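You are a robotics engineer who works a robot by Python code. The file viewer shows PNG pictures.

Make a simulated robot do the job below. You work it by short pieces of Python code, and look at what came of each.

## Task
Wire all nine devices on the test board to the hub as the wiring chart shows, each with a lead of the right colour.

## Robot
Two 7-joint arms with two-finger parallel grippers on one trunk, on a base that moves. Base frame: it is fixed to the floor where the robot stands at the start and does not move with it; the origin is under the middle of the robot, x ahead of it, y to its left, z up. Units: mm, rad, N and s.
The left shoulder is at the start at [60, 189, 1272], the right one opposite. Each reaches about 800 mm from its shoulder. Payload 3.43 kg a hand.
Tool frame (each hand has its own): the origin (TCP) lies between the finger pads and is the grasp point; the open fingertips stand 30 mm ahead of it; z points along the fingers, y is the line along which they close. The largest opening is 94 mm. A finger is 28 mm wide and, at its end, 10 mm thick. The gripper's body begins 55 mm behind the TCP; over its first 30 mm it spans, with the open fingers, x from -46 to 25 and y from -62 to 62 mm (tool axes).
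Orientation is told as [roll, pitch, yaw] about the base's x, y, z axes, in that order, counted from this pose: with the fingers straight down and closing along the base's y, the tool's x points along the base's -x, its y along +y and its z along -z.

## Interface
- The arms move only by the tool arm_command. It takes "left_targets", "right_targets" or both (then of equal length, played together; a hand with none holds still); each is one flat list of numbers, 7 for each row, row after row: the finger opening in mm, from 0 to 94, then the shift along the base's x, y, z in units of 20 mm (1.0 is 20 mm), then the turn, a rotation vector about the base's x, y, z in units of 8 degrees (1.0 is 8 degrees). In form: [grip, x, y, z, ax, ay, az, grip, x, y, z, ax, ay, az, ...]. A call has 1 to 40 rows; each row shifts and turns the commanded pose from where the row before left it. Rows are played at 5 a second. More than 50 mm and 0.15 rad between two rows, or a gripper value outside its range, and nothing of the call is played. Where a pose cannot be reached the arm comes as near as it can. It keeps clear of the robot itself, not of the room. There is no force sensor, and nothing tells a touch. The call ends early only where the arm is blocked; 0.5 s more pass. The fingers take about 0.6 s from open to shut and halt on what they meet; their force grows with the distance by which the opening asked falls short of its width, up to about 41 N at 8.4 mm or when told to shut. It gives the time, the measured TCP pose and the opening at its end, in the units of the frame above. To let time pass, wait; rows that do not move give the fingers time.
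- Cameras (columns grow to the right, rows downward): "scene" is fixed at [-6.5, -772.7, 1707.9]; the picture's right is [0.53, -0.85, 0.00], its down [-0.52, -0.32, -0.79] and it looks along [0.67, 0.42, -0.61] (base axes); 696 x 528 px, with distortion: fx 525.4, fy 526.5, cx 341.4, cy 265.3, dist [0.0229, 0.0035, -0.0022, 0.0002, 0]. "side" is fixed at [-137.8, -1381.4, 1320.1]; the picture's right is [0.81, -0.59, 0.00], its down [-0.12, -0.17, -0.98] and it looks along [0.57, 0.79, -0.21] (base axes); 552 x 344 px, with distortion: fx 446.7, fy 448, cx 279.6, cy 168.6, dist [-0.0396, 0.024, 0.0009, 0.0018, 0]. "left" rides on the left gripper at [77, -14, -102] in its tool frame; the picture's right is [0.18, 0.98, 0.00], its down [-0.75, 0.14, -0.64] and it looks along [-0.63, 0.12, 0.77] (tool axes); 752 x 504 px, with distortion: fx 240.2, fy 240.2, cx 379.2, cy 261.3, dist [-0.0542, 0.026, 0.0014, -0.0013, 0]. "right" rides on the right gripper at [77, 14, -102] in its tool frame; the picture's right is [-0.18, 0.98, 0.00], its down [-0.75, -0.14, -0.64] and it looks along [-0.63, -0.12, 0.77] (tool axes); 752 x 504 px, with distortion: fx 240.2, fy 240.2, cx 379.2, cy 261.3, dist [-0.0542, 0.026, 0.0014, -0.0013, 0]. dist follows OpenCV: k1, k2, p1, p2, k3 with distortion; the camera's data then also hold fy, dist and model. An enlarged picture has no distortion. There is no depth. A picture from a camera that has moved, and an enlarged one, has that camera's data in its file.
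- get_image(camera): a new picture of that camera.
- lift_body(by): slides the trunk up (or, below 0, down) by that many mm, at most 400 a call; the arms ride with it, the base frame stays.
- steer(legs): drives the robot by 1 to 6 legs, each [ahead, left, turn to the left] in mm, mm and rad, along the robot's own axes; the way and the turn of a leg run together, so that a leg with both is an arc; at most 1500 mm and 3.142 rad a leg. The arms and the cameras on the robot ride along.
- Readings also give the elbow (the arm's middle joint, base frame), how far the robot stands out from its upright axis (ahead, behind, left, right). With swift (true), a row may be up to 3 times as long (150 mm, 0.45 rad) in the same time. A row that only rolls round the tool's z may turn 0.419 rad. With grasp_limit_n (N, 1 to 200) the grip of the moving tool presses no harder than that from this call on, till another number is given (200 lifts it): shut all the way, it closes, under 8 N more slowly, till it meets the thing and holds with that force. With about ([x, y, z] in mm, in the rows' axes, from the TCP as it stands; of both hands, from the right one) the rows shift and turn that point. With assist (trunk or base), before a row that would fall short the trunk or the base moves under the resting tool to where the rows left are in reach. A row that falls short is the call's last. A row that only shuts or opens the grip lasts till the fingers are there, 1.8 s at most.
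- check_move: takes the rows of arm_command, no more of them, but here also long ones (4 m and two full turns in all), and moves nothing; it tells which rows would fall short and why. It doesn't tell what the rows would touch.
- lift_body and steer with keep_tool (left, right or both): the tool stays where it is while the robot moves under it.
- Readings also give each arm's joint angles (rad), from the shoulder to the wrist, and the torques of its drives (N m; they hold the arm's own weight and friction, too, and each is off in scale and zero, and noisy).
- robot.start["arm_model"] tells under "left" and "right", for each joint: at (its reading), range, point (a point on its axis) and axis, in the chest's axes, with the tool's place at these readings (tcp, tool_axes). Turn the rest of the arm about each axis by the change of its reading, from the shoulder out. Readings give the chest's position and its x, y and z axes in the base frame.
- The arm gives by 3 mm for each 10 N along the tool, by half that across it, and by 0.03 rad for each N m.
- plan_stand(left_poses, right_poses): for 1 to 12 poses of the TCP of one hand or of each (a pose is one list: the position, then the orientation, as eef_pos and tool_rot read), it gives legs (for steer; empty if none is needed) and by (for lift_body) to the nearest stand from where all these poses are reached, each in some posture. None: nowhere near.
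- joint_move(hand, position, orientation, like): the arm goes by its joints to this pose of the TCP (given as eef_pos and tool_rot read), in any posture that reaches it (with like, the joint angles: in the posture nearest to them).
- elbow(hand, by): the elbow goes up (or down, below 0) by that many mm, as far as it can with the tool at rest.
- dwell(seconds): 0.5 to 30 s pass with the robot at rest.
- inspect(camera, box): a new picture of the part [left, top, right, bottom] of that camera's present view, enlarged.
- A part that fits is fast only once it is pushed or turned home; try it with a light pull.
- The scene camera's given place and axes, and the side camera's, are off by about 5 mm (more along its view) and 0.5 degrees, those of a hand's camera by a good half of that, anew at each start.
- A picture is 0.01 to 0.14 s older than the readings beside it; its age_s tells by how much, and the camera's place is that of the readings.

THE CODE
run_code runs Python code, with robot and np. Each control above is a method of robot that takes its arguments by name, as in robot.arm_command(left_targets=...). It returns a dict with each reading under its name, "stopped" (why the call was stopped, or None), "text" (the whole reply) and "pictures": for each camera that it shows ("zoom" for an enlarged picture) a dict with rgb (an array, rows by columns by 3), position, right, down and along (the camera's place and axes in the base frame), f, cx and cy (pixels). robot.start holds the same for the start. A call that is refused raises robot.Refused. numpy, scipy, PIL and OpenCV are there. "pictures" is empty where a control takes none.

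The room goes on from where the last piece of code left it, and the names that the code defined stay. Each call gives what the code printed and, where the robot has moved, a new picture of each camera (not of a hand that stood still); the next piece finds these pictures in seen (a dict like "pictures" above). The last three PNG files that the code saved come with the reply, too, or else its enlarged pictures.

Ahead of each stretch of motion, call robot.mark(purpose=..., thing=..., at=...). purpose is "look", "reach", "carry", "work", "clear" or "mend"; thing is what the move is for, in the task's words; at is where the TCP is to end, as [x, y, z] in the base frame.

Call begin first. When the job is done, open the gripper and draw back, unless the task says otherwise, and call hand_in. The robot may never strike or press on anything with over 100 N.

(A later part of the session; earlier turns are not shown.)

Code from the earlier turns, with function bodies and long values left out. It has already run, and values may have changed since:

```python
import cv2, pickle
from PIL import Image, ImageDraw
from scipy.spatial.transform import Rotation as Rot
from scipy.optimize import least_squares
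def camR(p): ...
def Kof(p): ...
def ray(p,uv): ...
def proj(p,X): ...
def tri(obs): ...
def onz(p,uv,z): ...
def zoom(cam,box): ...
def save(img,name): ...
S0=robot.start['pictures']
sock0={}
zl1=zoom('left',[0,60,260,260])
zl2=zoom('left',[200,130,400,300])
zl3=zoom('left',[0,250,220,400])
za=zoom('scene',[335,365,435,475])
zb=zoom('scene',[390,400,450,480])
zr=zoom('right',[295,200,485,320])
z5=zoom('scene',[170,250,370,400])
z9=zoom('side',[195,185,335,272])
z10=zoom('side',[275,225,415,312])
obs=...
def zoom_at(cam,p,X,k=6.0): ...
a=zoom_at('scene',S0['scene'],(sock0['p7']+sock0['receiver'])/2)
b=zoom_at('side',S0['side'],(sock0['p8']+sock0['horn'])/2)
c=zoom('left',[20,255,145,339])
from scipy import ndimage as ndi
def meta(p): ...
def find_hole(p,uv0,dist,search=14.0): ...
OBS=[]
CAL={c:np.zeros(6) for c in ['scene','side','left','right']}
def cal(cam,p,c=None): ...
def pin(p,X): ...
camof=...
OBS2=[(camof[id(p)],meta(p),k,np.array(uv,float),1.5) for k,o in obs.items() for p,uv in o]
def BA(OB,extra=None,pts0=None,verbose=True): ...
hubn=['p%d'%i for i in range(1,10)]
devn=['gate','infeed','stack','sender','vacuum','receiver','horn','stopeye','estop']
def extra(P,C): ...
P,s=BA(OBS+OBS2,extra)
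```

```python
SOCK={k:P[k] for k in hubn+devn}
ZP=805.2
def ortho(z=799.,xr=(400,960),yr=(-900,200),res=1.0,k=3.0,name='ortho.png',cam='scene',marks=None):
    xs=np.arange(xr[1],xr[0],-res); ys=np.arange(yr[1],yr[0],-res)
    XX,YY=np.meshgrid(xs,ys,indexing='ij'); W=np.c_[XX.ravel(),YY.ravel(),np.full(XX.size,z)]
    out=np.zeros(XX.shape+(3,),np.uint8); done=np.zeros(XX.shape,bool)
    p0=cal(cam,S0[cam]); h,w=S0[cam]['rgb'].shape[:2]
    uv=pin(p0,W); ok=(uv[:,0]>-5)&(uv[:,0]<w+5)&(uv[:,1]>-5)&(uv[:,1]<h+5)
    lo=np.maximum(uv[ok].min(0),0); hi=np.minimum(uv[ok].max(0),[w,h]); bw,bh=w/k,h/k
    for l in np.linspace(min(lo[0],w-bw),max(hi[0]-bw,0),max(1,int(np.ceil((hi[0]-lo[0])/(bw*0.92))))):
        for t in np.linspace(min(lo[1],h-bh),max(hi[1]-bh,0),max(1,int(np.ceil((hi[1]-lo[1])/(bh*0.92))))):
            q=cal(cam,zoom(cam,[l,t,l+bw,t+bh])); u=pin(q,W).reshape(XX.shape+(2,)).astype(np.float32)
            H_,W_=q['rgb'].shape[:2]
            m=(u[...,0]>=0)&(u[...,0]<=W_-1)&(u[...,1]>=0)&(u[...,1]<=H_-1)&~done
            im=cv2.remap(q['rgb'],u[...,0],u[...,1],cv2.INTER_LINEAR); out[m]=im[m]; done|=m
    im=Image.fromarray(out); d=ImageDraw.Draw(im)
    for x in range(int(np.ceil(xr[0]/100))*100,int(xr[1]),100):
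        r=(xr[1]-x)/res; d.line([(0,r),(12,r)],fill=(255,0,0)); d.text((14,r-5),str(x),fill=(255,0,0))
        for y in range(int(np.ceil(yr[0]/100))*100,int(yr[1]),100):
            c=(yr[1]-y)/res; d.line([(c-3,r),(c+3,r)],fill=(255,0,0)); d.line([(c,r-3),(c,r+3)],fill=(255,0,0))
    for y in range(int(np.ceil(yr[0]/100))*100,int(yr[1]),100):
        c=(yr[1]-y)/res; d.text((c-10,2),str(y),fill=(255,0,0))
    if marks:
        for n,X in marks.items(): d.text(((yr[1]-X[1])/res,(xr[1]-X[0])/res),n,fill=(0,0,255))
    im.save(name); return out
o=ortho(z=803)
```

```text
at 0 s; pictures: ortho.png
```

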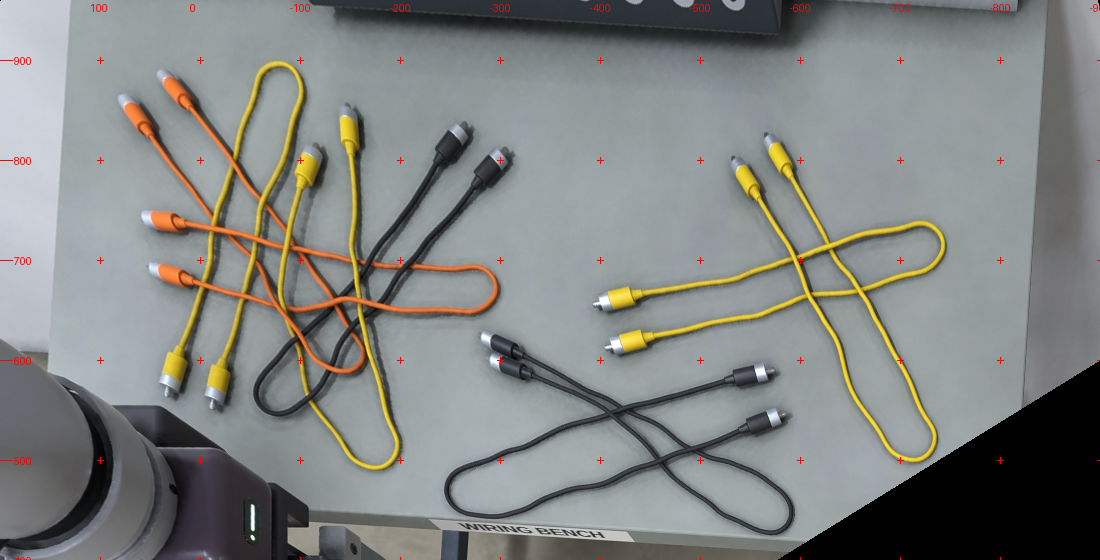

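```python
SH=dict(R=9.0,lc=11.0,L=35.0,rp=3.0,lp=10.0,r1=5.0,r2=3.3,lk=10.0)
def unit(v): v=np.array(v,float); return v/np.linalg.norm(v)
def axis_of(yaw,pitch): return np.array([np.cos(yaw)*np.cos(pitch),np.sin(yaw)*np.cos(pitch),np.sin(pitch)])
def plug_pts(P0,a,C,sh=None,topo=None):
    """edge points (3D) and tangents of the plug as seen from C. topo freezes which arcs are used"""
    sh=sh or SH; R=sh['R']
    w=(C-P0)-((C-P0)@a)*a; d=np.linalg.norm(w); u=w/d; n=np.cross(a,u)
    if topo is None: topo=((C-P0)@a>0,(C-(P0-a*sh['L']))@a<0, abs((C-P0)@a)/d)
    front,rear,slope=topo
    pts=[];tan=[];tag=[]
    def side(r,ss,t):
        for sg in (1,-1):
            m=(r/d)*u+sg*np.sqrt(1-(r/d)**2)*n
            for s_ in ss: pts.append(P0+a*s_+m*r);tan.append(a);tag.append(t)
    def arc(s_,r,phis,t):
        for f in phis:
            pts.append(P0+a*s_+r*(np.cos(f)*u+np.sin(f)*n));tan.append(-np.sin(f)*u+np.cos(f)*n);tag.append(t)
    side(R,np.linspace(-sh['L']+2,-sh['lc']-1.5,9),'body'); side(R,np.linspace(-sh['lc']+1.5,-1.5,4),'collar')
    near=np.radians(np.linspace(-70,70,11))
    arc(-sh['lc'],R,near,'band')
    far=np.radians(np.r_[np.linspace(100,135,3),np.linspace(225,260,3)])
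    if front: arc(0,R-0.3,far,'front')
    else: arc(0,R-0.3,np.radians([-75,-60,-45,-32,32,45,60,75]) if slope<0.9 else near,'front')
    if rear: arc(-sh['L'],R-0.3,far,'rear')
    else: arc(-sh['L'],R-0.3,np.radians([-75,-62,-50,50,62,75]),'rear')
    return np.array(pts),np.array(tan),tag,topo
def edge_search(img,uv,nrm,rng,step=0.5):
    ts=np.arange(-rng-1.5,rng+1.5+1e-6,step)
    X=uv[:,0,None]+nrm[:,0,None]*ts; Y=uv[:,1,None]+nrm[:,1,None]*ts
    prof=0
    for o in (-1.5,0,1.5):
        prof=prof+cv2.remap(img,(X-o*nrm[:,1,None]).astype(np.float32),(Y+o*nrm[:,0,None]).astype(np.float32),cv2.INTER_LINEAR,borderMode=cv2.BORDER_REPLICATE)/3
    g=np.linalg.norm(ndi.gaussian_filter1d(prof,0.9/step,axis=1,order=1),axis=2)/step
    gw=g*np.exp(-0.5*(ts/(0.9*rng))**2); gw[:,:2]=0; gw[:,-2:]=0
    i=gw.argmax(1); i=np.clip(i,1,len(ts)-2); k=np.arange(len(i))
    a,b,c=g[k,i-1],g[k,i],g[k,i+1]; den=a-2*b+c
    off=np.where(den<-1e-9,np.clip(0.5*(a-c)/np.where(den<-1e-9,den,-1),-1,1),0)
    H,W=img.shape[:2]; inside=(uv[:,0]>3)&(uv[:,0]<W-4)&(uv[:,1]>3)&(uv[:,1]<H-4)
    return ts[i]+off*step,b*inside
def feat(p):
    f=p['rgb'].astype(np.float32); return (np.sqrt(f/255)*255).astype(np.float32)
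def fit_plug(views,P0,yaw,pitch=0.,prior=None,rngs=(4,2.5,1.5,1.0,0.8),occl=None,ret=False):
    x=np.r_[P0,yaw,pitch].astype(float); x00=x.copy()
    imgs=[feat(v) for v in views]
    for rg in rngs:
        M=[]
        for v,img in zip(views,imgs):
            C=v['position']; pts,tan,tag,topo=plug_pts(x[:3],axis_of(x[3],x[4]),C)
            sc_=v['f']/((x[:3]-C)@v['along'])
            uv=pin(v,pts); t=pin(v,pts+0.05*tan)-uv; t/=np.linalg.norm(t,axis=1)[:,None]; nr=np.c_[-t[:,1],t[:,0]]
            o,g=edge_search(img,uv,nr,max(rg*sc_,1.5))
            w=np.clip(g/8.,0,1)*(g>2.0)
            if occl is not None: w=w*~occl(v,pts)
            M.append((v,topo,uv+nr*o[:,None],nr,w/max(0.8,0.15*sc_),sc_))
        def res(x):
            r=[]
            for v,topo,tg,nr,w,sc_ in M:
                pts=plug_pts(x[:3],axis_of(x[3],x[4]),v['position'],topo=topo)[0]
                r.append(((pin(v,pts)-tg)*nr).sum(1)*w)
            if prior is not None: r.append(prior(x))
            return np.concatenate(r)
        s=least_squares(res,x,loss='cauchy',f_scale=max(1.0,rg),x_scale=[1,1,1,.03,.03]); x=s.x
    if ret: return x,M,s
    return x
def draw_plug(v,x,size=230,half=38):
    a=axis_of(x[3],x[4]); pts=plug_pts(x[:3],a,v['position'])[0]
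    c=pin(v,x[:3]-a*17)[0]; sc_=v['f']/((x[:3]-v['position'])@v['along']); k=size/(2*half*sc_)
    A=np.array([[k,0,size/2-k*c[0]],[0,k,size/2-k*c[1]]])
    im=cv2.warpAffine(v['rgb'],A,(size,size),flags=cv2.INTER_CUBIC)
    for u in pin(v,pts): cv2.circle(im,tuple(np.round((A@np.r_[u,1])*8).astype(int)),8,(255,0,0),-1,cv2.LINE_AA,3)
    for u in pin(v,np.array([x[:3]+a*SH['lp'],x[:3]-a*(SH['L']+SH['lk'])])): cv2.circle(im,tuple(np.round((A@np.r_[u,1])*8).astype(int)),12,(0,255,0),-1,cv2.LINE_AA,3)
    return im
def sheet(ims,cols,name,labels=None):
    h,w=ims[0].shape[:2]; rows=(len(ims)+cols-1)//cols; out=np.zeros((rows*h,cols*w,3),np.uint8)
    for i,im in enumerate(ims):
        im=im.copy()
        if labels: cv2.putText(im,labels[i],(3,14),cv2.FONT_HERSHEY_SIMPLEX,0.5,(0,0,255),1,cv2.LINE_AA)
        out[i//cols*h:(i//cols+1)*h,i%cols*w:(i%cols+1)*w]=im
    save(out,name)
init={'Y1a':(655,-402,102),'Y1b':(613,-414,103),'Y2a':(797,-535,27),'Y2b':(820,-568,30),'K1a':(588,-567,-79),'K1b':(545,-579,-70),'K2a':(622,-285,65),'K2b':(599,-294,70),'K3a':(830,-263,-38),'K3b':(804,-303,-40),'Y3a':(571,28,165),'Y3b':(558,-16,166),'Y4a':(807,-112,-18),'Y4b':(847,-148,5),'O1a':(857,74,35),'O1b':(880,34,38),'O2a':(742,49,83),'O2b':(690,42,75)}
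def vz(cam,X,k=6.0,p=None):
    p=p or S0[cam]
    return cal(cam,zoom_at(cam,cal(cam,p),X,k))
PL={};ims=[];ims2=[];VW={}
for n,(x,y,yw) in init.items():
    X=np.array([x,y,ZP]); v=[vz('scene',X),vz('side',X)]; VW[n]=v
    pr=lambda x:np.array([(x[2]-ZP)/0.3,x[4]/0.01])
    f=fit_plug(v[:1],X,np.radians(yw),prior=pr,rngs=(5,4,2.5,1.5,1.0,0.8))
    f2=fit_plug(v,f[:3],f[3],prior=lambda x:np.array([(x[2]-ZP)/3,x[4]/0.1]),rngs=(2.5,1.5,1.0,0.8))
    PL[n]=f; print(n,f[:3],np.degrees(f[3:]),'|',f2[:3],np.degrees(f2[3:]))
    ims.append(draw_plug(v[0],f)); ims2.append(draw_plug(v[1],f))
sheet(ims,6,'fit.png',list(init)); sheet(ims2,6,'fit2.png',list(init))
```

```text
Y1a [ 658.52 -403.49  805.18] [89.11 -8.56] | [ 657.17 -402.7   803.29] [97.86 -4.65]
Y1b [ 615.84 -413.08  805.18] [96.78 -0.17] | [ 615.25 -413.9   803.23] [95.92 -5.05]
Y2a [ 794.75 -540.05  805.18] [24.57 -0.1 ] | [ 793.73 -540.79  803.46] [22.81 -9.14]
Y2b [ 817.71 -571.97  805.17] [29.45 -0.01] | [ 816.85 -570.01  803.51] [35.31 -2.54]
K1a [ 587.53 -567.38  805.16] [-74.32  -0.02] | [ 587.81 -568.22  804.5 ] [-81.05   3.03]
K1b [ 542.26 -580.08  805.17] [-68.76  -0.1 ] | [ 542.67 -579.64  804.43] [-67.38  -2.35]
K2a [ 622.32 -288.84  805.2 ] [54.12  0.04] | [ 623.49 -287.92  804.38] [54.91  2.72]
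K2b [ 599.98 -295.47  805.22] [69.   -0.03] | [ 599.89 -295.56  804.34] [68.76 -2.4 ]
K3a [ 826.85 -264.13  805.19] [-37.56   0.2 ] | [ 827.27 -264.62  805.5 ] [-39.94   3.  ]
K3b [ 801.61 -303.74  805.19] [-41.55  -0.16] | [ 801.72 -303.86  805.24] [-40.75  -0.82]
Y3a [569.1   27.94 805.22] [161.29  -0.14] | [569.7   28.98 804.13] [162.36   0.99]
Y3b [555.95 -16.79 805.2 ] [168.09   4.14] | [555.91 -17.17 805.23] [168.62   2.53]
Y4a [ 809.75 -114.43  805.21] [-22.37  -0.14] | [ 811.09 -111.79  802.  ] [-19.87  -3.18]
Y4b [ 843.64 -151.01  805.21] [ 6.27 -0.22] | [ 844.53 -150.21  803.58] [ 7.16 -2.78]
O1a [854.06  69.84 805.19] [41.14 -0.3 ] | [856.45  71.03 802.67] [39.33 -3.21]
O1b [880.77  30.69 805.2 ] [40.38 -0.22] | [880.87  33.38 802.04] [44.83 -4.81]
O2a [737.56  47.46 805.17] [79.65 -7.2 ] | [740.38  49.25 803.3 ] [75.35 -6.22]
O2b [689.2   40.56 805.17] [67.46 -2.19] | [690.36  39.5  801.61] [ 61.99 -13.87]
at 0 s; pictures: fit.png, fit2.png
```

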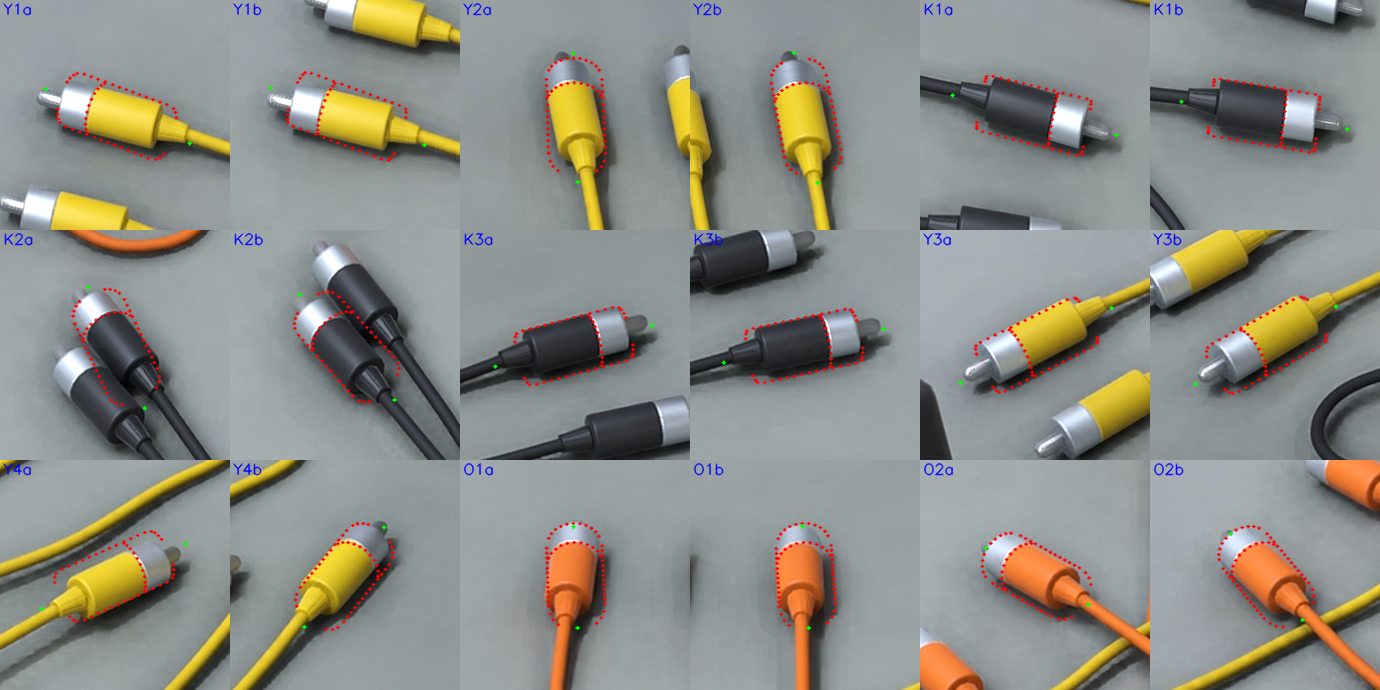

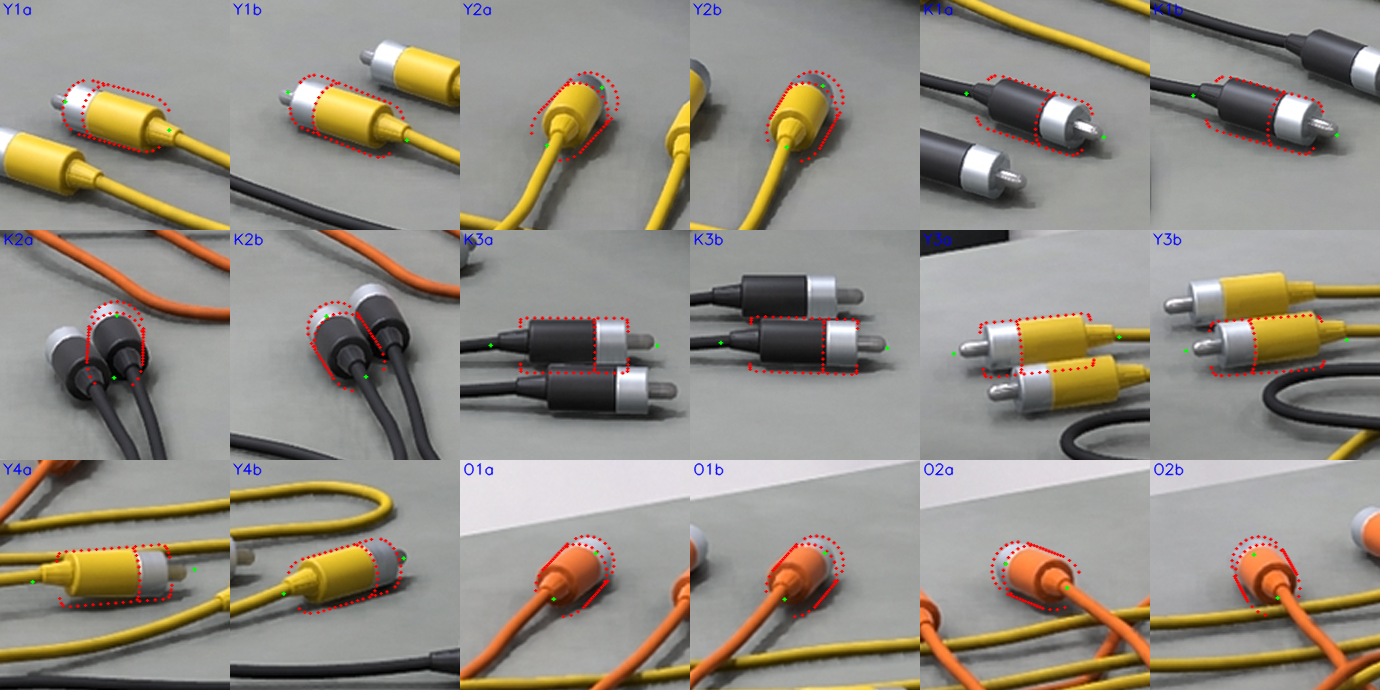

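```python
SH.update(R=7.5,lc=10.0,L=32.0,rp=2.5,lp=9.0,lk=10.0)
pr=lambda x:np.array([(x[2]-ZP)/1.5,x[4]/0.05])
for it in range(2):
    MM={}
    for n in ['Y1a','Y1b','K1a','K1b','K3a','K3b','Y3a','Y3b','Y4a']:
        f0=PL[n] if it else np.r_[init[n][0],init[n][1],ZP,np.radians(init[n][2]),0]
        if not it: f0=fit_plug(VW[n][:1],f0[:3],f0[3],prior=lambda x:np.array([(x[2]-ZP)/0.3,x[4]/0.01]),rngs=(5,4,2.5))
        f,M,s=fit_plug(VW[n],f0[:3],f0[3],prior=pr,rngs=(2.5,1.5,1.2),ret=True); PL[n]=f; MM[n]=M
    def res(y):
        sh=dict(SH,R=y[0],lc=y[1],L=y[2]); r=[]
        for i,n in enumerate(MM):
            x=y[3+5*i:8+5*i]
            for v,topo,tg,nr,w,sc_ in MM[n]:
                pts=plug_pts(x[:3],axis_of(x[3],x[4]),v['position'],sh,topo)[0]; r.append(((pin(v,pts)-tg)*nr).sum(1)*w)
            r.append(pr(x))
        return np.concatenate(r)
    s=least_squares(res,np.r_[SH['R'],SH['lc'],SH['L'],np.concatenate([PL[n] for n in MM])],loss='cauchy'); print(s.x[:3])
    SH.update(R=s.x[0],lc=s.x[1],L=s.x[2])
ims=[];ims2=[]
for n,(x,y,yw) in init.items():
    X=np.array([x,y,ZP]); v=VW[n]
    f=fit_plug(v[:1],X,np.radians(yw),prior=lambda x:np.array([(x[2]-ZP)/0.3,x[4]/0.01,(x[3]-np.radians(yw))/0.03]),rngs=(5,4,2.5,1.5))
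    f2=fit_plug(v,f[:3],f[3],prior=lambda x:np.array([(x[2]-ZP)/3,x[4]/0.1]),rngs=(2.,1.5,1.0,0.8))
    PL[n]=f2; print(n,f[:3],np.degrees(f[3:]),'|',f2[:3],np.degrees(f2[3:]))
    ims.append(draw_plug(v[0],f2)); ims2.append(draw_plug(v[1],f2))
sheet(ims,6,'fit.png',list(init)); sheet(ims2,6,'fit2.png',list(init))
```

```text
[ 7.39 10.21 31.76]
[ 7.38 10.2  31.74]
Y1a [ 655.97 -402.27  805.2 ] [101.58  -2.26] | [ 656.01 -402.15  805.17] [102.38  -1.18]
Y1b [ 612.77 -413.48  805.19] [104.4   -0.49] | [ 612.78 -413.68  805.35] [103.75  -1.24]
Y2a [ 794.34 -537.27  805.19] [32.35 -0.18] | [ 793.51 -537.63  805.91] [32.   -1.45]
Y2b [ 817.07 -570.33  805.21] [30.58  0.39] | [ 816.58 -570.48  806.07] [30.58  1.06]
K1a [ 587.72 -566.22  805.2 ] [-75.23  -1.95] | [ 588.06 -566.24  805.09] [-75.9   -1.95]
K1b [ 543.69 -578.58  805.19] [-68.26  -1.12] | [ 543.89 -578.51  805.27] [-67.81  -2.42]
K2a [ 621.   -286.84  805.19] [64.92  0.26] | [ 620.77 -286.82  805.72] [65.59  1.61]
K2b [ 598.47 -295.14  805.2 ] [68.29 -0.19] | [ 597.88 -295.75  805.74] [68.1  -2.06]
K3a [ 828.15 -262.05  805.22] [-36.82   0.1 ] | [ 827.88 -262.16  805.5 ] [-36.31  -0.56]
K3b [ 803.24 -302.05  805.22] [-40.85  -0.01] | [ 802.61 -302.37  805.84] [-40.01  -1.26]
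Y3a [571.05  29.31 805.23] [163.64  -0.07] | [570.81  29.02 805.52] [163.48  -0.45]
Y3b [558.31 -15.59 805.22] [166.81  -0.09] | [558.14 -15.88 805.51] [167.09   0.04]
Y4a [ 806.8  -115.73  805.2 ] [-16.38  -5.12] | [ 806.23 -115.79  805.33] [-14.94  -6.92]
Y4b [ 845.09 -149.63  805.21] [ 3.73 -0.03] | [ 844.86 -149.88  805.51] [3.5 0.1]
O1a [856.15  70.58 805.22] [34.82  0.58] | [855.76  70.11 805.83] [34.54  1.44]
O1b [880.6   32.58 805.19] [39.75 -0.19] | [879.89  31.96 805.67] [39.79 -1.19]
O2a [738.81  49.8  805.17] [81.3  -3.79] | [738.28  49.2  805.57] [81.19 -4.75]
O2b [688.65  42.72 805.16] [73.19 -0.62] | [688.82  42.43 804.85] [71.9  -2.85]
at 0 s; pictures: fit.png, fit2.png
```

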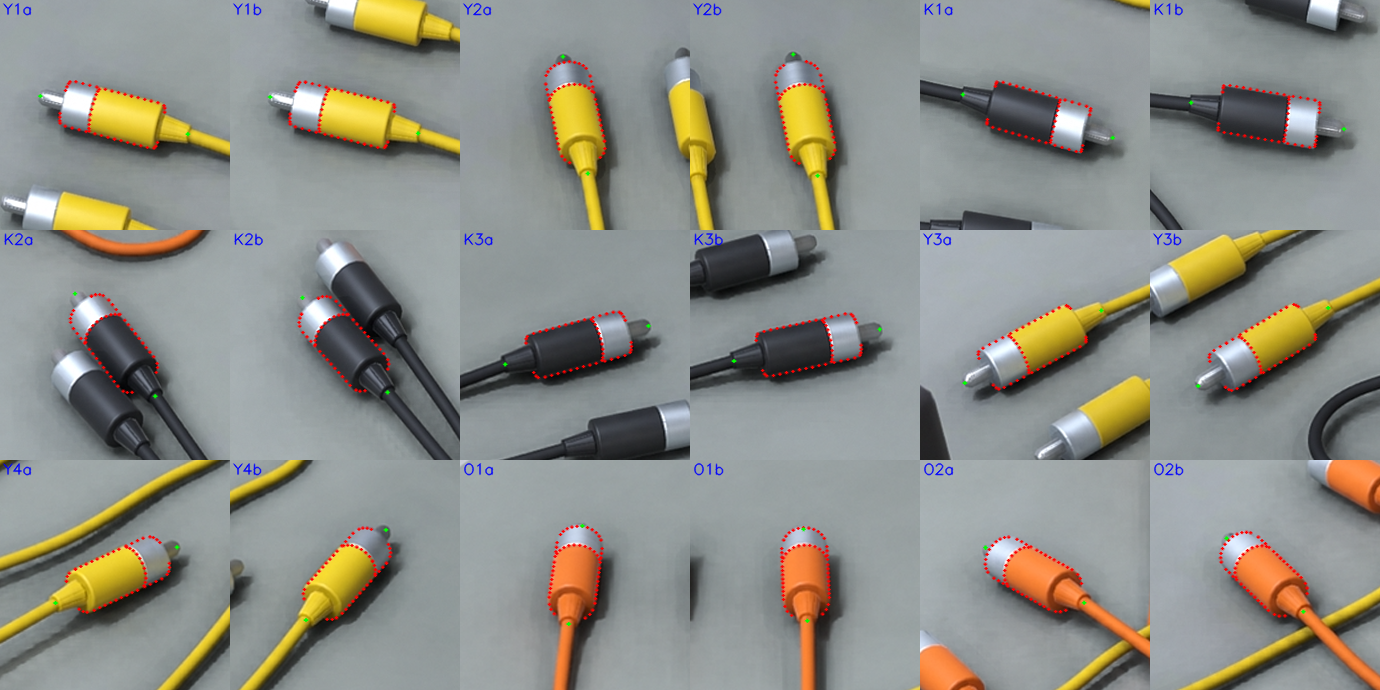

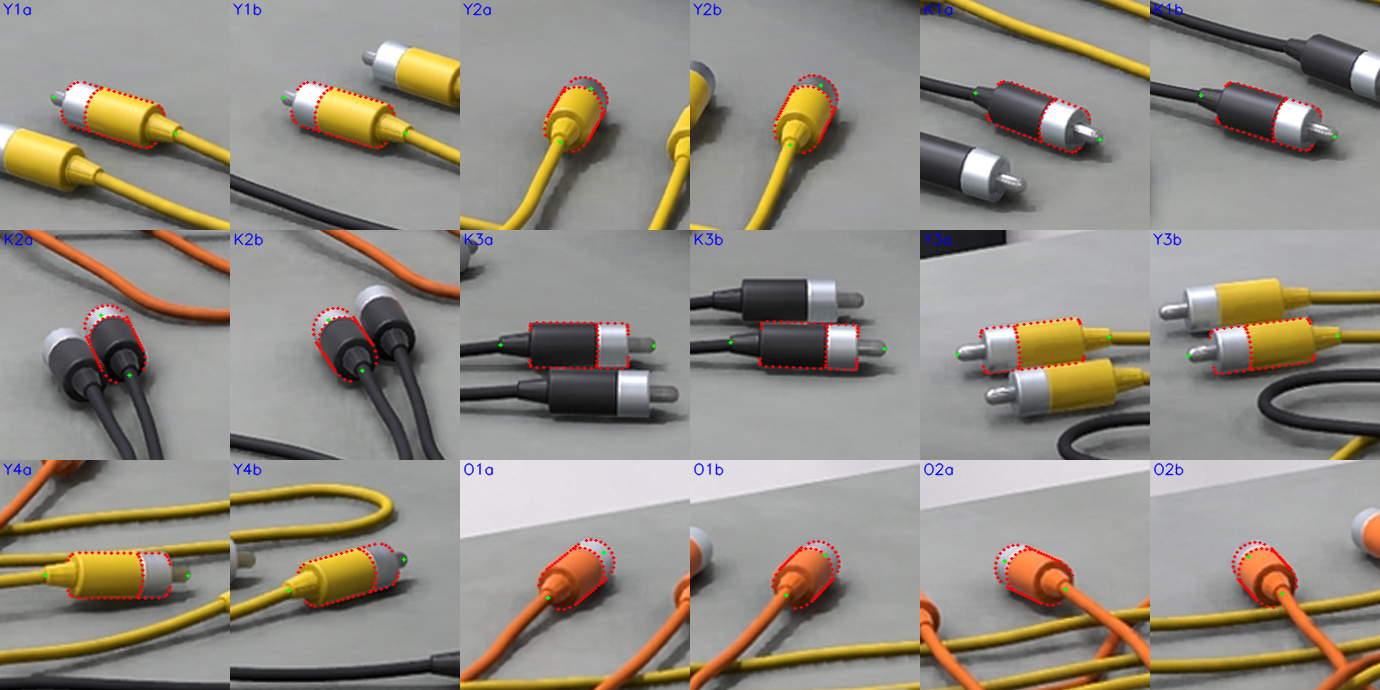

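```python
R0=np.array([[-1,0,0],[0,1,0],[0,0,-1.]])  # columns: tool x,y,z in base
def Rtool(rpy): return Rot.from_euler('xyz',rpy).as_matrix()@R0
def rpy_of(R): return Rot.from_matrix(R@R0.T).as_euler('xyz')
ST=robot.start
def pose(h,st=None):
    st=st or ST
    return np.array(st[h+'_eef_pos'],float),Rtool(st[h+'_tool_rot'])
def box_edges(lo,hi):
    c=np.array([[x,y,z] for x in (lo[0],hi[0]) for y in (lo[1],hi[1]) for z in (lo[2],hi[2])])
    return [(c[i],c[j]) for i in range(8) for j in range(i+1,8) if bin(i^j).count('1')==1]
def draw_fingers(v,h,st=None,name='f.png'):
    st=st or ST; p,R=pose(h,st); g=st[h+'_grip_width']/2
    im=v['rgb'].copy()
    E=box_edges([-14,g,0],[14,g+10,30])+box_edges([-14,-g-10,0],[14,-g,30])+box_edges([-46,-62,-85],[25,62,-55])
    for a,b in E:
        W=np.array([p+R@a,p+R@b])
        if (((W-v['position'])@v['along'])<5).any(): continue
        u=pin(v,W)
        cv2.line(im,tuple(np.round(u[0]*8).astype(int)),tuple(np.round(u[1]*8).astype(int)),(255,0,0),1,cv2.LINE_AA,3)
    save(im,name)
pR,RR=pose('right'); pL,RL=pose('left')
v1=vz('scene',pR+[0,0,20],3.5); draw_fingers(v1,'right',name='f1.png')
v2=vz('side',pR+[20,0,30],5); draw_fingers(v2,'right',name='f2.png')
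v3=cal('right',zoom('right',[170,150,620,400])); draw_fingers(v3,'right',name='f3.png')
```

```text
at 0 s; pictures: f1.png, f2.png, f3.png
```

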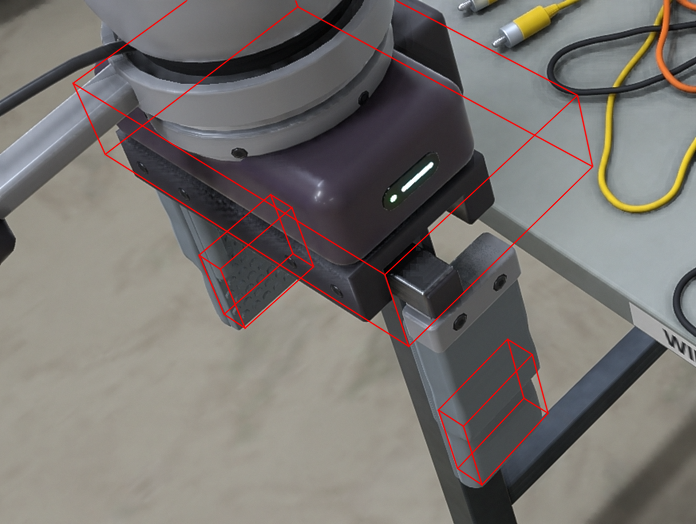

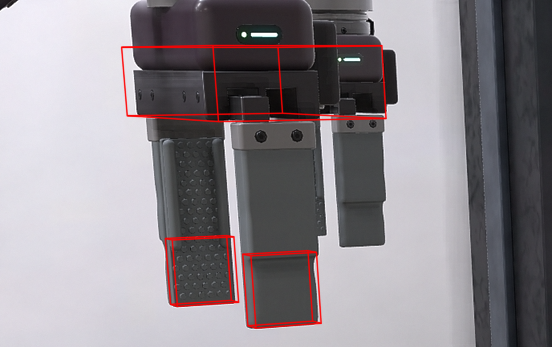

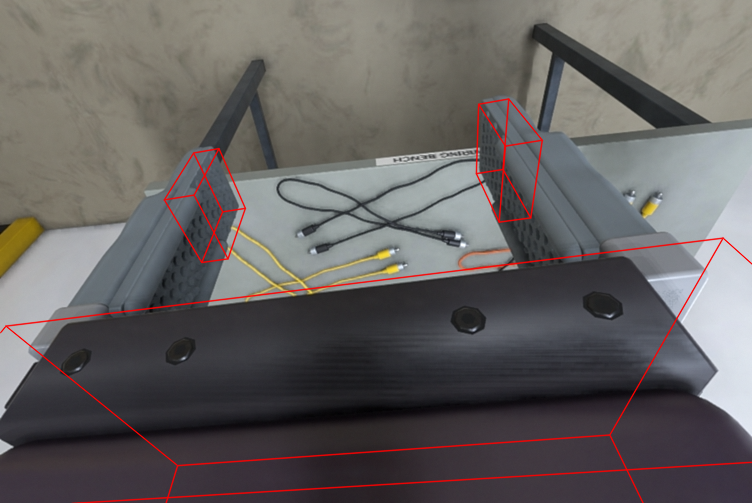

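```python
b1=zoom('left',[0,0,480,200]); b2=zoom('right',[230,0,680,260]); b3=zoom('side',[0,150,330,344])
print(robot.plan_stand(left_poses=[[905,40,1000,0,-0.7,-0.06],[880,-350,880,0,-0.7,-0.06]],right_poses=[[860,-745,1000,0,-0.7,-0.06],[880,-350,880,0,-0.7,-0.06]]))
```

```text
{'stopped': None, 'text': 'legs: [[300.0, -300.0, 0.0]]\nby: -100.0', 'legs': [[300.0, -300.0, 0.0]], 'by': -100.0, 'pictures': {}}
at 0 s; pictures: scene, side, 119_zoom.png, 120_zoom.png, 121_zoom.png
```

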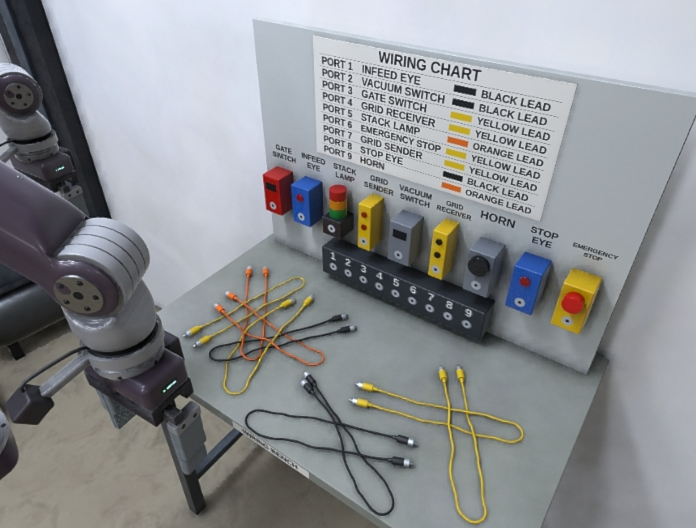

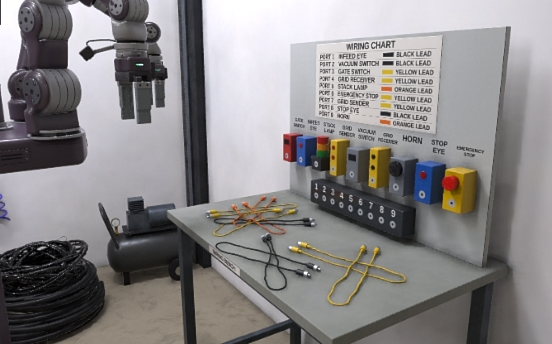

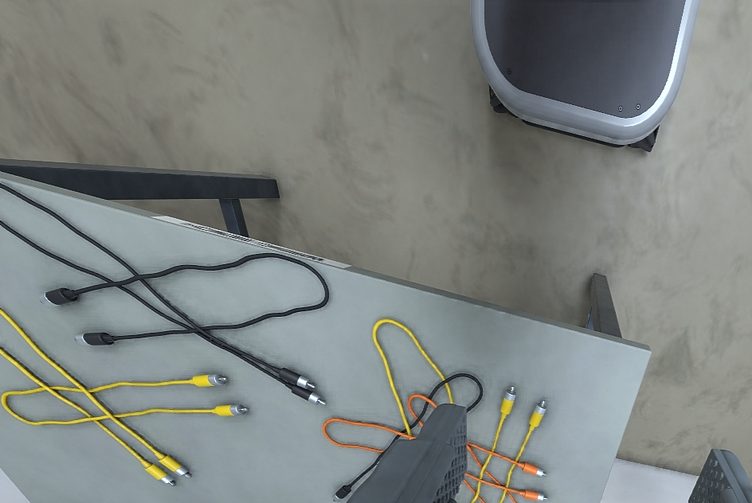

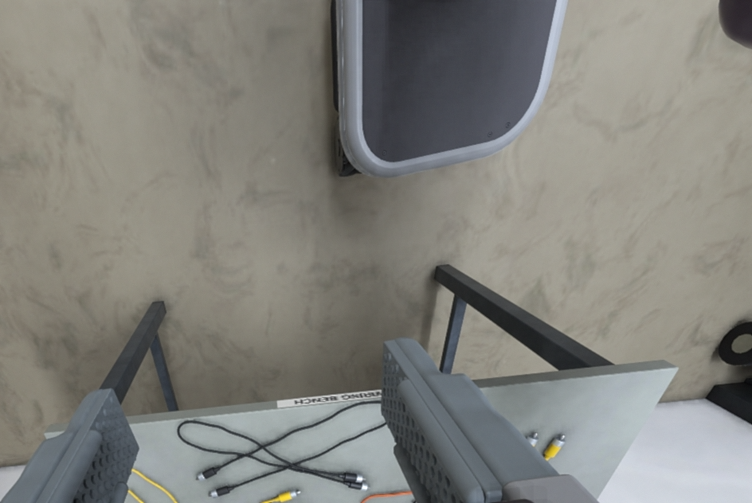

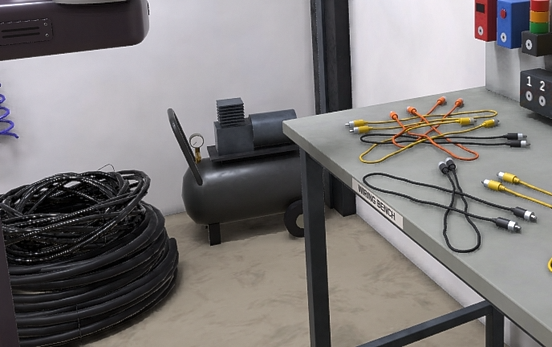

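```python
AM=robot.start['arm_model']
def fk(h,q,chest=None,full=False):
    m=AM[h]; R=np.eye(3); t=np.zeros(3); pts=[];axs=[]
    for i in range(7):
        a=np.array(m['axis'][i]); p=np.array(m['point'][i])
        pts.append(R@p+t); axs.append(R@a)
        Ri=Rot.from_rotvec(a/np.linalg.norm(a)*(q[i]-m['at'][i])).as_matrix()
        t=t+R@(p-Ri@p); R=R@Ri
    P_=R@np.array(m['tcp'])+t; Rt=R@np.array(m['tool_axes']).T
    if full: return P_,Rt,np.array(pts),np.array(axs)
    return P_,Rt
for h in AM:
    P_,Rt,pts,axs=fk(h,np.zeros(7),full=True); print(h,P_,'\n',Rt,'\n',pts,'\n',axs)
def grasp_R(yaw,theta,pitch=0.,roll=0.):
    a=axis_of(yaw,pitch); l=np.array([-np.sin(yaw),np.cos(yaw),0]); u=np.cross(a,l)
    l,u=np.cos(roll)*l+np.sin(roll)*u,-np.sin(roll)*l+np.cos(roll)*u
    z=np.sin(theta)*a-np.cos(theta)*u
    return np.c_[np.cross(l,z),l,z]
print(grasp_R(0,0.7), rpy_of(grasp_R(0,0.7)))
```

```text
left [ 58.49 190.53 793.28] 
 [[ 1.  0. -0.]
 [-0.  1.  0.]
 [ 0. -0.  1.]] 
 [[ 59.2  189.8  -99.7 ]
 [ 59.1  189.89   0.3 ]
 [ 59.02 189.98 159.09]
 [ 93.56 190.13 317.8 ]
 [ 58.78 190.2  404.4 ]
 [ 58.57 190.34 588.28]
 [ 58.59 190.43 658.28]] 
 [[-0.  0.  1.]
 [-0.  1. -0.]
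 [-0.  1. -0.]
 [-0.  1. -0.]
 [ 0. -0. -1.]
 [ 0.  1. -0.]
 [ 0. -0. -1.]]
right [  58.5  -187.09  793.54] 
 [[ 1. -0. -0.]
 [ 0.  1.  0.]
 [ 0. -0.  1.]] 
 [[  59.2  -187.9   -99.4 ]
 [  59.1  -187.84    0.6 ]
 [  59.05 -187.68  159.4 ]
 [  93.57 -187.58  318.12]
 [  58.87 -187.48  404.67]
 [  58.68 -187.32  588.54]
 [  58.58 -187.22  658.54]] 
 [[ 0. -0. -1.]
 [ 0.  1. -0.]
 [ 0.  1. -0.]
 [ 0.  1. -0.]
 [-0.  0.  1.]
 [ 0.  1. -0.]
 [-0.  0.  1.]]
[[-0.76  0.    0.64]
 [ 0.    1.    0.  ]
 [-0.64  0.   -0.76]] [ 0.  -0.7  0. ]
at 0 s; pictures: none, as the robot has not moved
```

```python
RNG=np.array(AM['left']['range'])
SG={'left':(1,-1,-1),'right':(-1,1,1)}; SHO={'left':np.array([59.1,189.9,0.3]),'right':np.array([59.1,-187.8,0.6])}
L2=np.hypot(158.7,34.55); A2=np.arctan2(34.55,158.7)
def ik_all(h,p,R,stand,phis=np.radians(np.arange(40,230,2.0))):
    """stand=(bx,by,chest z,heading)"""
    Rb=Rot.from_euler('z',stand[3]).as_matrix()
    pc=Rb.T@(np.array(p)-np.array(stand[:3])); Rc=Rb.T@R
    W=pc-205*Rc[:,2]-SHO[h]; az=np.arctan2(W[1],W[0]); r=np.hypot(W[0],W[1]); s1,s5,s7=SG[h]
    er=r-270.5*np.sin(phis)+34.9*np.cos(phis); ez=W[2]-270.5*np.cos(phis)-34.9*np.sin(phis)
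    c=(er**2+ez**2-158.8**2-L2**2)/(2*158.8*L2); ok=np.abs(c)<=1; out=[]
    Rz=Rot.from_euler('z',-az).as_matrix()@Rc
    for ph,e1,e2,cc in zip(phis[ok],er[ok],ez[ok],c[ok]):
        cp,sp=np.cos(ph),np.sin(ph); M=np.array([[cp,0,-sp],[0,1,0],[sp,0,cp]])@Rz
        for sg in (1,-1):
            b=sg*np.arccos(cc); q3=b-A2
            q2=np.arctan2(e1,e2)-np.arctan2(L2*np.sin(b),158.8+L2*np.cos(b)); q4=ph-q2-q3
            for s6 in (1,-1):
                q6=s6*np.arccos(np.clip(M[2,2],-1,1)); a5=np.arctan2(s6*M[1,2],s6*M[0,2]); a7=np.arctan2(s6*M[2,1],-s6*M[2,0])
                q=np.array([s1*az,q2,q3,q4,s5*a5,q6,s7*a7])
                mg=np.minimum(q-RNG[:,0],RNG[:,1]-q).min()
                if mg>0: out.append(np.r_[q,mg])
    return np.array(out).reshape(-1,8)
NY=np.radians(-3.57)
def tcp_for(P0,R,a,theta,sc=-24.0,hc=-6.0):
    """TCP such that the lower rear finger corner is at s=sc, h=hc of the plug"""
    u=np.cross(a,R[:,1]); corner=P0+a*sc+u*hc
    return corner-R@np.array([14,0,30.])
def survey(stand,theta,items):
    out={}
    for n,(P0,yaw) in items.items():
        R=grasp_R(yaw,theta); p=tcp_for(P0,R,axis_of(yaw,0),theta)
        row=[]
        for h in ('left','right'):
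            Q=ik_all(h,p,R,stand)
            for m in (np.abs(Q[:,4])<1.9,np.abs(Q[:,4])>=1.9):
                row.append(Q[m,7].max() if m.any() else 0)
        out[n]=np.array(row)
    return out
items={n:(PL[n][:3],PL[n][3]) for n in PL}; items.update({n:(SOCK[n],NY) for n in SOCK})
for stand in [(290,-340,1170,0),(290,-340,1070,0),(250,-340,1070,0)]:
    print(stand)
    sv=[survey(stand,np.radians(t),items) for t in (30,40)]
    for n in items: print('  %-9s'%n,sv[0][n],sv[1][n])
```

```text
(290, -340, 1170, 0)
  Y1a       [0.   0.   0.72 0.91] [0.   0.02 0.16 0.9 ]
  Y1b       [0.   0.   0.87 0.76] [0.   0.   0.74 0.9 ]
  Y2a       [0.   0.32 0.99 0.33] [0.   0.33 0.95 0.26]
  Y2b       [0.   0.   1.   0.26] [0.   0.   0.97 0.22]
  K1a       [1.02 0.43 0.71 0.4 ] [0.93 0.17 0.73 0.13]
  K1b       [0.96 0.1  0.58 0.37] [0.92 0.   0.63 0.23]
  K2a       [0.27 0.75 0.75 0.12] [0.12 0.7  0.73 0.07]
  K2b       [0.23 0.7  0.69 0.14] [0.1  0.6  0.71 0.08]
  K3a       [1.02 0.54 0.23 0.54] [0.99 0.32 0.12 0.72]
  K3b       [0.99 0.51 0.32 0.65] [0.99 0.24 0.18 0.81]
  Y3a       [0.14 0.28 0.   0.  ] [0.04 0.23 0.   0.  ]
  Y3b       [0.09 0.2  0.   0.  ] [0.01 0.14 0.   0.  ]
  Y4a       [0.92 0.39 0.11 0.39] [0.93 0.16 0.11 0.59]
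  Y4b       [1.03 0.26 0.49 0.55] [0.98 0.   0.8  0.55]
  O1a       [1.04 0.79 0.   0.  ] [1.02 0.38 0.   0.  ]
  O1b       [1.01 0.78 0.   0.  ] [1.02 0.59 0.   0.  ]
  O2a       [1.02 0.56 0.   0.  ] [1.05 0.17 0.48 0.48]
  O2b       [0.9  0.06 0.6  0.16] [0.85 0.08 0.75 0.52]
  p1        [0.91 0.41 0.   0.  ] [1.05 0.35 0.32 0.5 ]
  p2        [0.92 0.35 0.35 0.31] [1.05 0.35 0.46 0.69]
  p3        [0.87 0.81 0.5  0.43] [0.98 0.56 0.89 0.77]
  p4        [0.81 0.73 0.61 0.57] [1.   0.67 0.97 0.51]
  p5        [0.74 0.65 0.71 0.72] [1.02 0.7  1.04 0.63]
  p6        [0.65 0.53 0.77 0.92] [0.99 0.59 1.02 0.67]
  p7        [0.57 0.43 1.01 0.93] [0.86 0.63 1.04 0.52]
  p8        [0.42 0.3  1.   0.88] [0.53 0.75 1.05 0.39]
  p9        [0.18 0.18 1.   0.24] [0.42 0.57 1.   0.15]
  gate      [0.51 0.26 0.   0.  ] [0.65 0.87 0.   0.  ]
  infeed    [0.67 0.21 0.   0.  ] [0.9  0.72 0.   0.  ]
  stack     [0.75 0.   0.   0.14] [0.86 0.65 0.22 0.47]
  sender    [0.71 0.06 0.35 0.28] [0.85 0.75 0.49 0.76]
  vacuum    [0.61 0.25 0.57 0.39] [0.93 0.81 0.91 0.79]
  receiver  [0.42 0.23 0.73 0.41] [0.56 0.75 0.81 0.76]
  horn      [0.08 0.14 0.81 0.  ] [0.32 0.51 0.85 0.28]
  stopeye   [0.   0.   0.75 0.31] [0.   0.   0.84 0.69]
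  estop     [0.   0.   0.62 0.41] [0.   0.   0.88 0.7 ]
(290, -340, 1070, 0)
  Y1a       [0.   0.   0.32 0.68] [0.   0.03 0.16 0.73]
  Y1b       [0.   0.   0.31 0.63] [0.   0.   0.14 0.73]
  Y2a       [0.   0.32 0.78 0.39] [0.   0.5  0.78 0.27]
  Y2b       [0.   0.   0.85 0.6 ] [0.   0.   0.85 0.22]
  K1a       [0.8  0.66 0.48 0.29] [0.77 0.36 0.56 0.5 ]
  K1b       [0.76 0.39 0.32 0.18] [0.74 0.   0.4  0.02]
  K2a       [0.27 0.55 0.52 0.27] [0.12 0.58 0.52 0.12]
  K2b       [0.23 0.5  0.48 0.2 ] [0.1  0.5  0.5  0.08]
  K3a       [0.89 0.54 0.15 0.47] [0.84 0.47 0.08 0.68]
  K3b       [0.84 0.53 0.23 0.56] [0.79 0.44 0.13 0.75]
  Y3a       [0.14 0.18 0.   0.  ] [0.   0.18 0.   0.  ]
  Y3b       [0.09 0.1  0.   0.21] [0.   0.09 0.   0.  ]
  Y4a       [0.74 0.6  0.08 0.37] [0.74 0.35 0.09 0.63]
  Y4b       [0.82 0.61 0.44 0.46] [0.79 0.11 0.72 0.9 ]
  O1a       [0.89 0.92 0.   0.  ] [0.93 0.56 0.   0.  ]
  O1b       [0.72 0.82 0.   0.  ] [0.97 0.59 0.   0.  ]
  O2a       [0.76 0.89 0.23 0.11] [0.88 0.53 0.48 0.57]
  O2b       [0.67 0.28 0.54 0.09] [0.7  0.   0.75 0.84]
  p1        [0.78 0.   0.02 0.16] [0.91 0.57 0.27 0.5 ]
  p2        [0.78 0.   0.26 0.24] [0.91 0.52 0.4  0.67]
  p3        [0.76 0.21 0.41 0.31] [0.89 0.76 0.52 0.8 ]
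  p4        [0.7  0.32 0.5  0.39] [0.91 0.76 0.95 0.9 ]
  p5        [0.64 0.3  0.6  0.45] [0.95 0.77 0.94 0.74]
  p6        [0.54 0.33 0.69 0.45] [0.97 0.9  0.91 0.69]
  p7        [0.45 0.26 0.76 0.55] [0.58 0.82 0.86 0.76]
  p8        [0.33 0.22 0.8  0.48] [0.48 0.69 0.84 0.64]
  p9        [0.15 0.16 0.85 0.  ] [0.37 0.54 0.87 0.4 ]
  gate      [0.29 0.09 0.   0.  ] [0.5  0.48 0.   0.  ]
  infeed    [0.44 0.   0.   0.  ] [0.69 0.5  0.   0.  ]
  stack     [0.5 0.  0.  0. ] [0.73 0.13 0.06 0.35]
  sender    [0.5  0.   0.17 0.14] [0.7  0.34 0.35 0.49]
  vacuum    [0.39 0.04 0.39 0.14] [0.62 0.51 0.55 0.59]
  receiver  [0.2  0.1  0.51 0.01] [0.44 0.48 0.68 0.68]
  horn      [0.   0.07 0.58 0.  ] [0.16 0.35 0.67 0.02]
  stopeye   [0.   0.   0.52 0.  ] [0.   0.   0.68 0.59]
  estop     [0.   0.   0.4  0.12] [0.   0.   0.61 0.63]
(250, -340, 1070, 0)
  Y1a       [0.   0.   0.3  0.61] [0.   0.06 0.12 0.68]
  Y1b       [0.   0.   0.31 0.66] [0.   0.01 0.15 0.69]
  Y2a       [0.   0.27 0.86 0.67] [0.   0.32 0.86 0.33]
  Y2b       [0.   0.   0.95 0.87] [0.   0.   0.94 0.18]
  K1a       [0.86 0.63 0.56 0.47] [0.85 0.5  0.63 0.6 ]
  K1b       [0.83 0.6  0.41 0.12] [0.76 0.22 0.47 0.05]
  K2a       [0.29 0.55 0.63 0.4 ] [0.11 0.58 0.62 0.25]
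  K2b       [0.26 0.51 0.56 0.32] [0.09 0.53 0.55 0.19]
  K3a       [0.92 0.85 0.1  0.41] [0.94 0.55 0.03 0.63]
  K3b       [0.94 0.74 0.18 0.49] [0.88 0.54 0.11 0.7 ]
  Y3a       [0.07 0.12 0.   0.  ] [0.   0.13 0.   0.  ]
  Y3b       [0.08 0.05 0.   0.  ] [0.   0.05 0.   0.  ]
  Y4a       [0.88 0.61 0.   0.29] [0.84 0.47 0.04 0.55]
  Y4b       [0.91 0.59 0.36 0.31] [0.89 0.23 0.47 0.77]
  O1a       [0.78 0.58 0.   0.  ] [1.01 0.75 0.   0.  ]
  O1b       [0.63 0.59 0.   0.  ] [1.01 0.56 0.   0.  ]
  O2a       [0.4  0.78 0.   0.  ] [0.95 0.88 0.33 0.37]
  O2b       [0.8  0.53 0.42 0.05] [0.78 0.03 0.68 0.65]
  p1        [0.67 0.   0.   0.  ] [0.98 0.58 0.   0.  ]
  p2        [0.68 0.   0.03 0.11] [0.98 0.41 0.34 0.49]
  p3        [0.63 0.   0.28 0.17] [0.92 0.89 0.47 0.59]
  p4        [0.58 0.07 0.4  0.22] [0.93 0.8  0.58 0.75]
  p5        [0.53 0.14 0.52 0.23] [0.72 0.85 0.72 0.9 ]
  p6        [0.43 0.15 0.58 0.23] [0.65 0.71 0.97 0.88]
  p7        [0.34 0.14 0.68 0.16] [0.54 0.61 0.96 0.77]
  p8        [0.16 0.1  0.7  0.05] [0.42 0.5  0.94 0.77]
  p9        [0.   0.   0.75 0.  ] [0.25 0.37 0.91 0.42]
  gate      [0.16 0.02 0.   0.  ] [0.44 0.34 0.   0.  ]
  infeed    [0.34 0.   0.   0.  ] [0.61 0.32 0.   0.  ]
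  stack     [0.4 0.  0.  0. ] [0.71 0.   0.   0.  ]
  sender    [0.39 0.   0.02 0.07] [0.69 0.13 0.3  0.38]
  vacuum    [0.29 0.   0.27 0.05] [0.55 0.35 0.53 0.46]
  receiver  [0.08 0.03 0.41 0.  ] [0.37 0.34 0.68 0.42]
  horn      [0.   0.   0.47 0.  ] [0.01 0.23 0.76 0.  ]
  stopeye   [0.   0.   0.46 0.  ] [0.   0.   0.71 0.31]
  estop     [0.   0.   0.35 0.04] [0.   0.   0.57 0.46]
at 0 s; pictures: none, as the robot has not moved
```

```python
robot.mark(purpose='reach',thing='leads on the bench',at=[472,-740,1139])
r=robot.steer(legs=[[290,-320,0]]); print(r['stopped'])
ST=robot.lift_body(by=-100); print(ST['text'])
```

```text
None
time_s: 4.9
left_eef_pos: [701.0, -262.4, 1129.1]
left_tool_rot: [0.001, 0.001, -0.002]
left_grip_width: 93.9
left_joint angles: [-0.346, 0.29, 0.038, 1.861, 0.0, 0.955, 0.347]
left_joint torques: [-1.03, -8.81, -4.84, -3.29, -0.09, -0.12, -0.03]
left_elbow: [470.9, -180.0, 1463.6]
right_eef_pos: [473.4, -745.9, 1141.4]
right_tool_rot: [0.003, 0.001, -0.003]
right_grip_width: 93.9
right_joint angles: [1.089, 0.003, -0.028, 2.281, 0.0, 0.885, -1.089]
right_joint torques: [-0.1, -3.84, -5.52, -4.31, -0.04, 0.03, -0.04]
right_elbow: [365.7, -540.7, 1490.8]
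trunk travel left (down, up): [-744.0, 246.0]
robot x, y, heading: [292.8, -324.0, -0.0]
stands out: [458.0, 250.0, 272.0, 484.0]
chest position: [292.6, -324.6, 1172.4]
chest axes: [[1.0, -0.0016, -0.0005], [0.0016, 1.0, 0.0007], [0.0005, -0.0007, 1.0]]
at 5 s; pictures: scene, right, left, side
```

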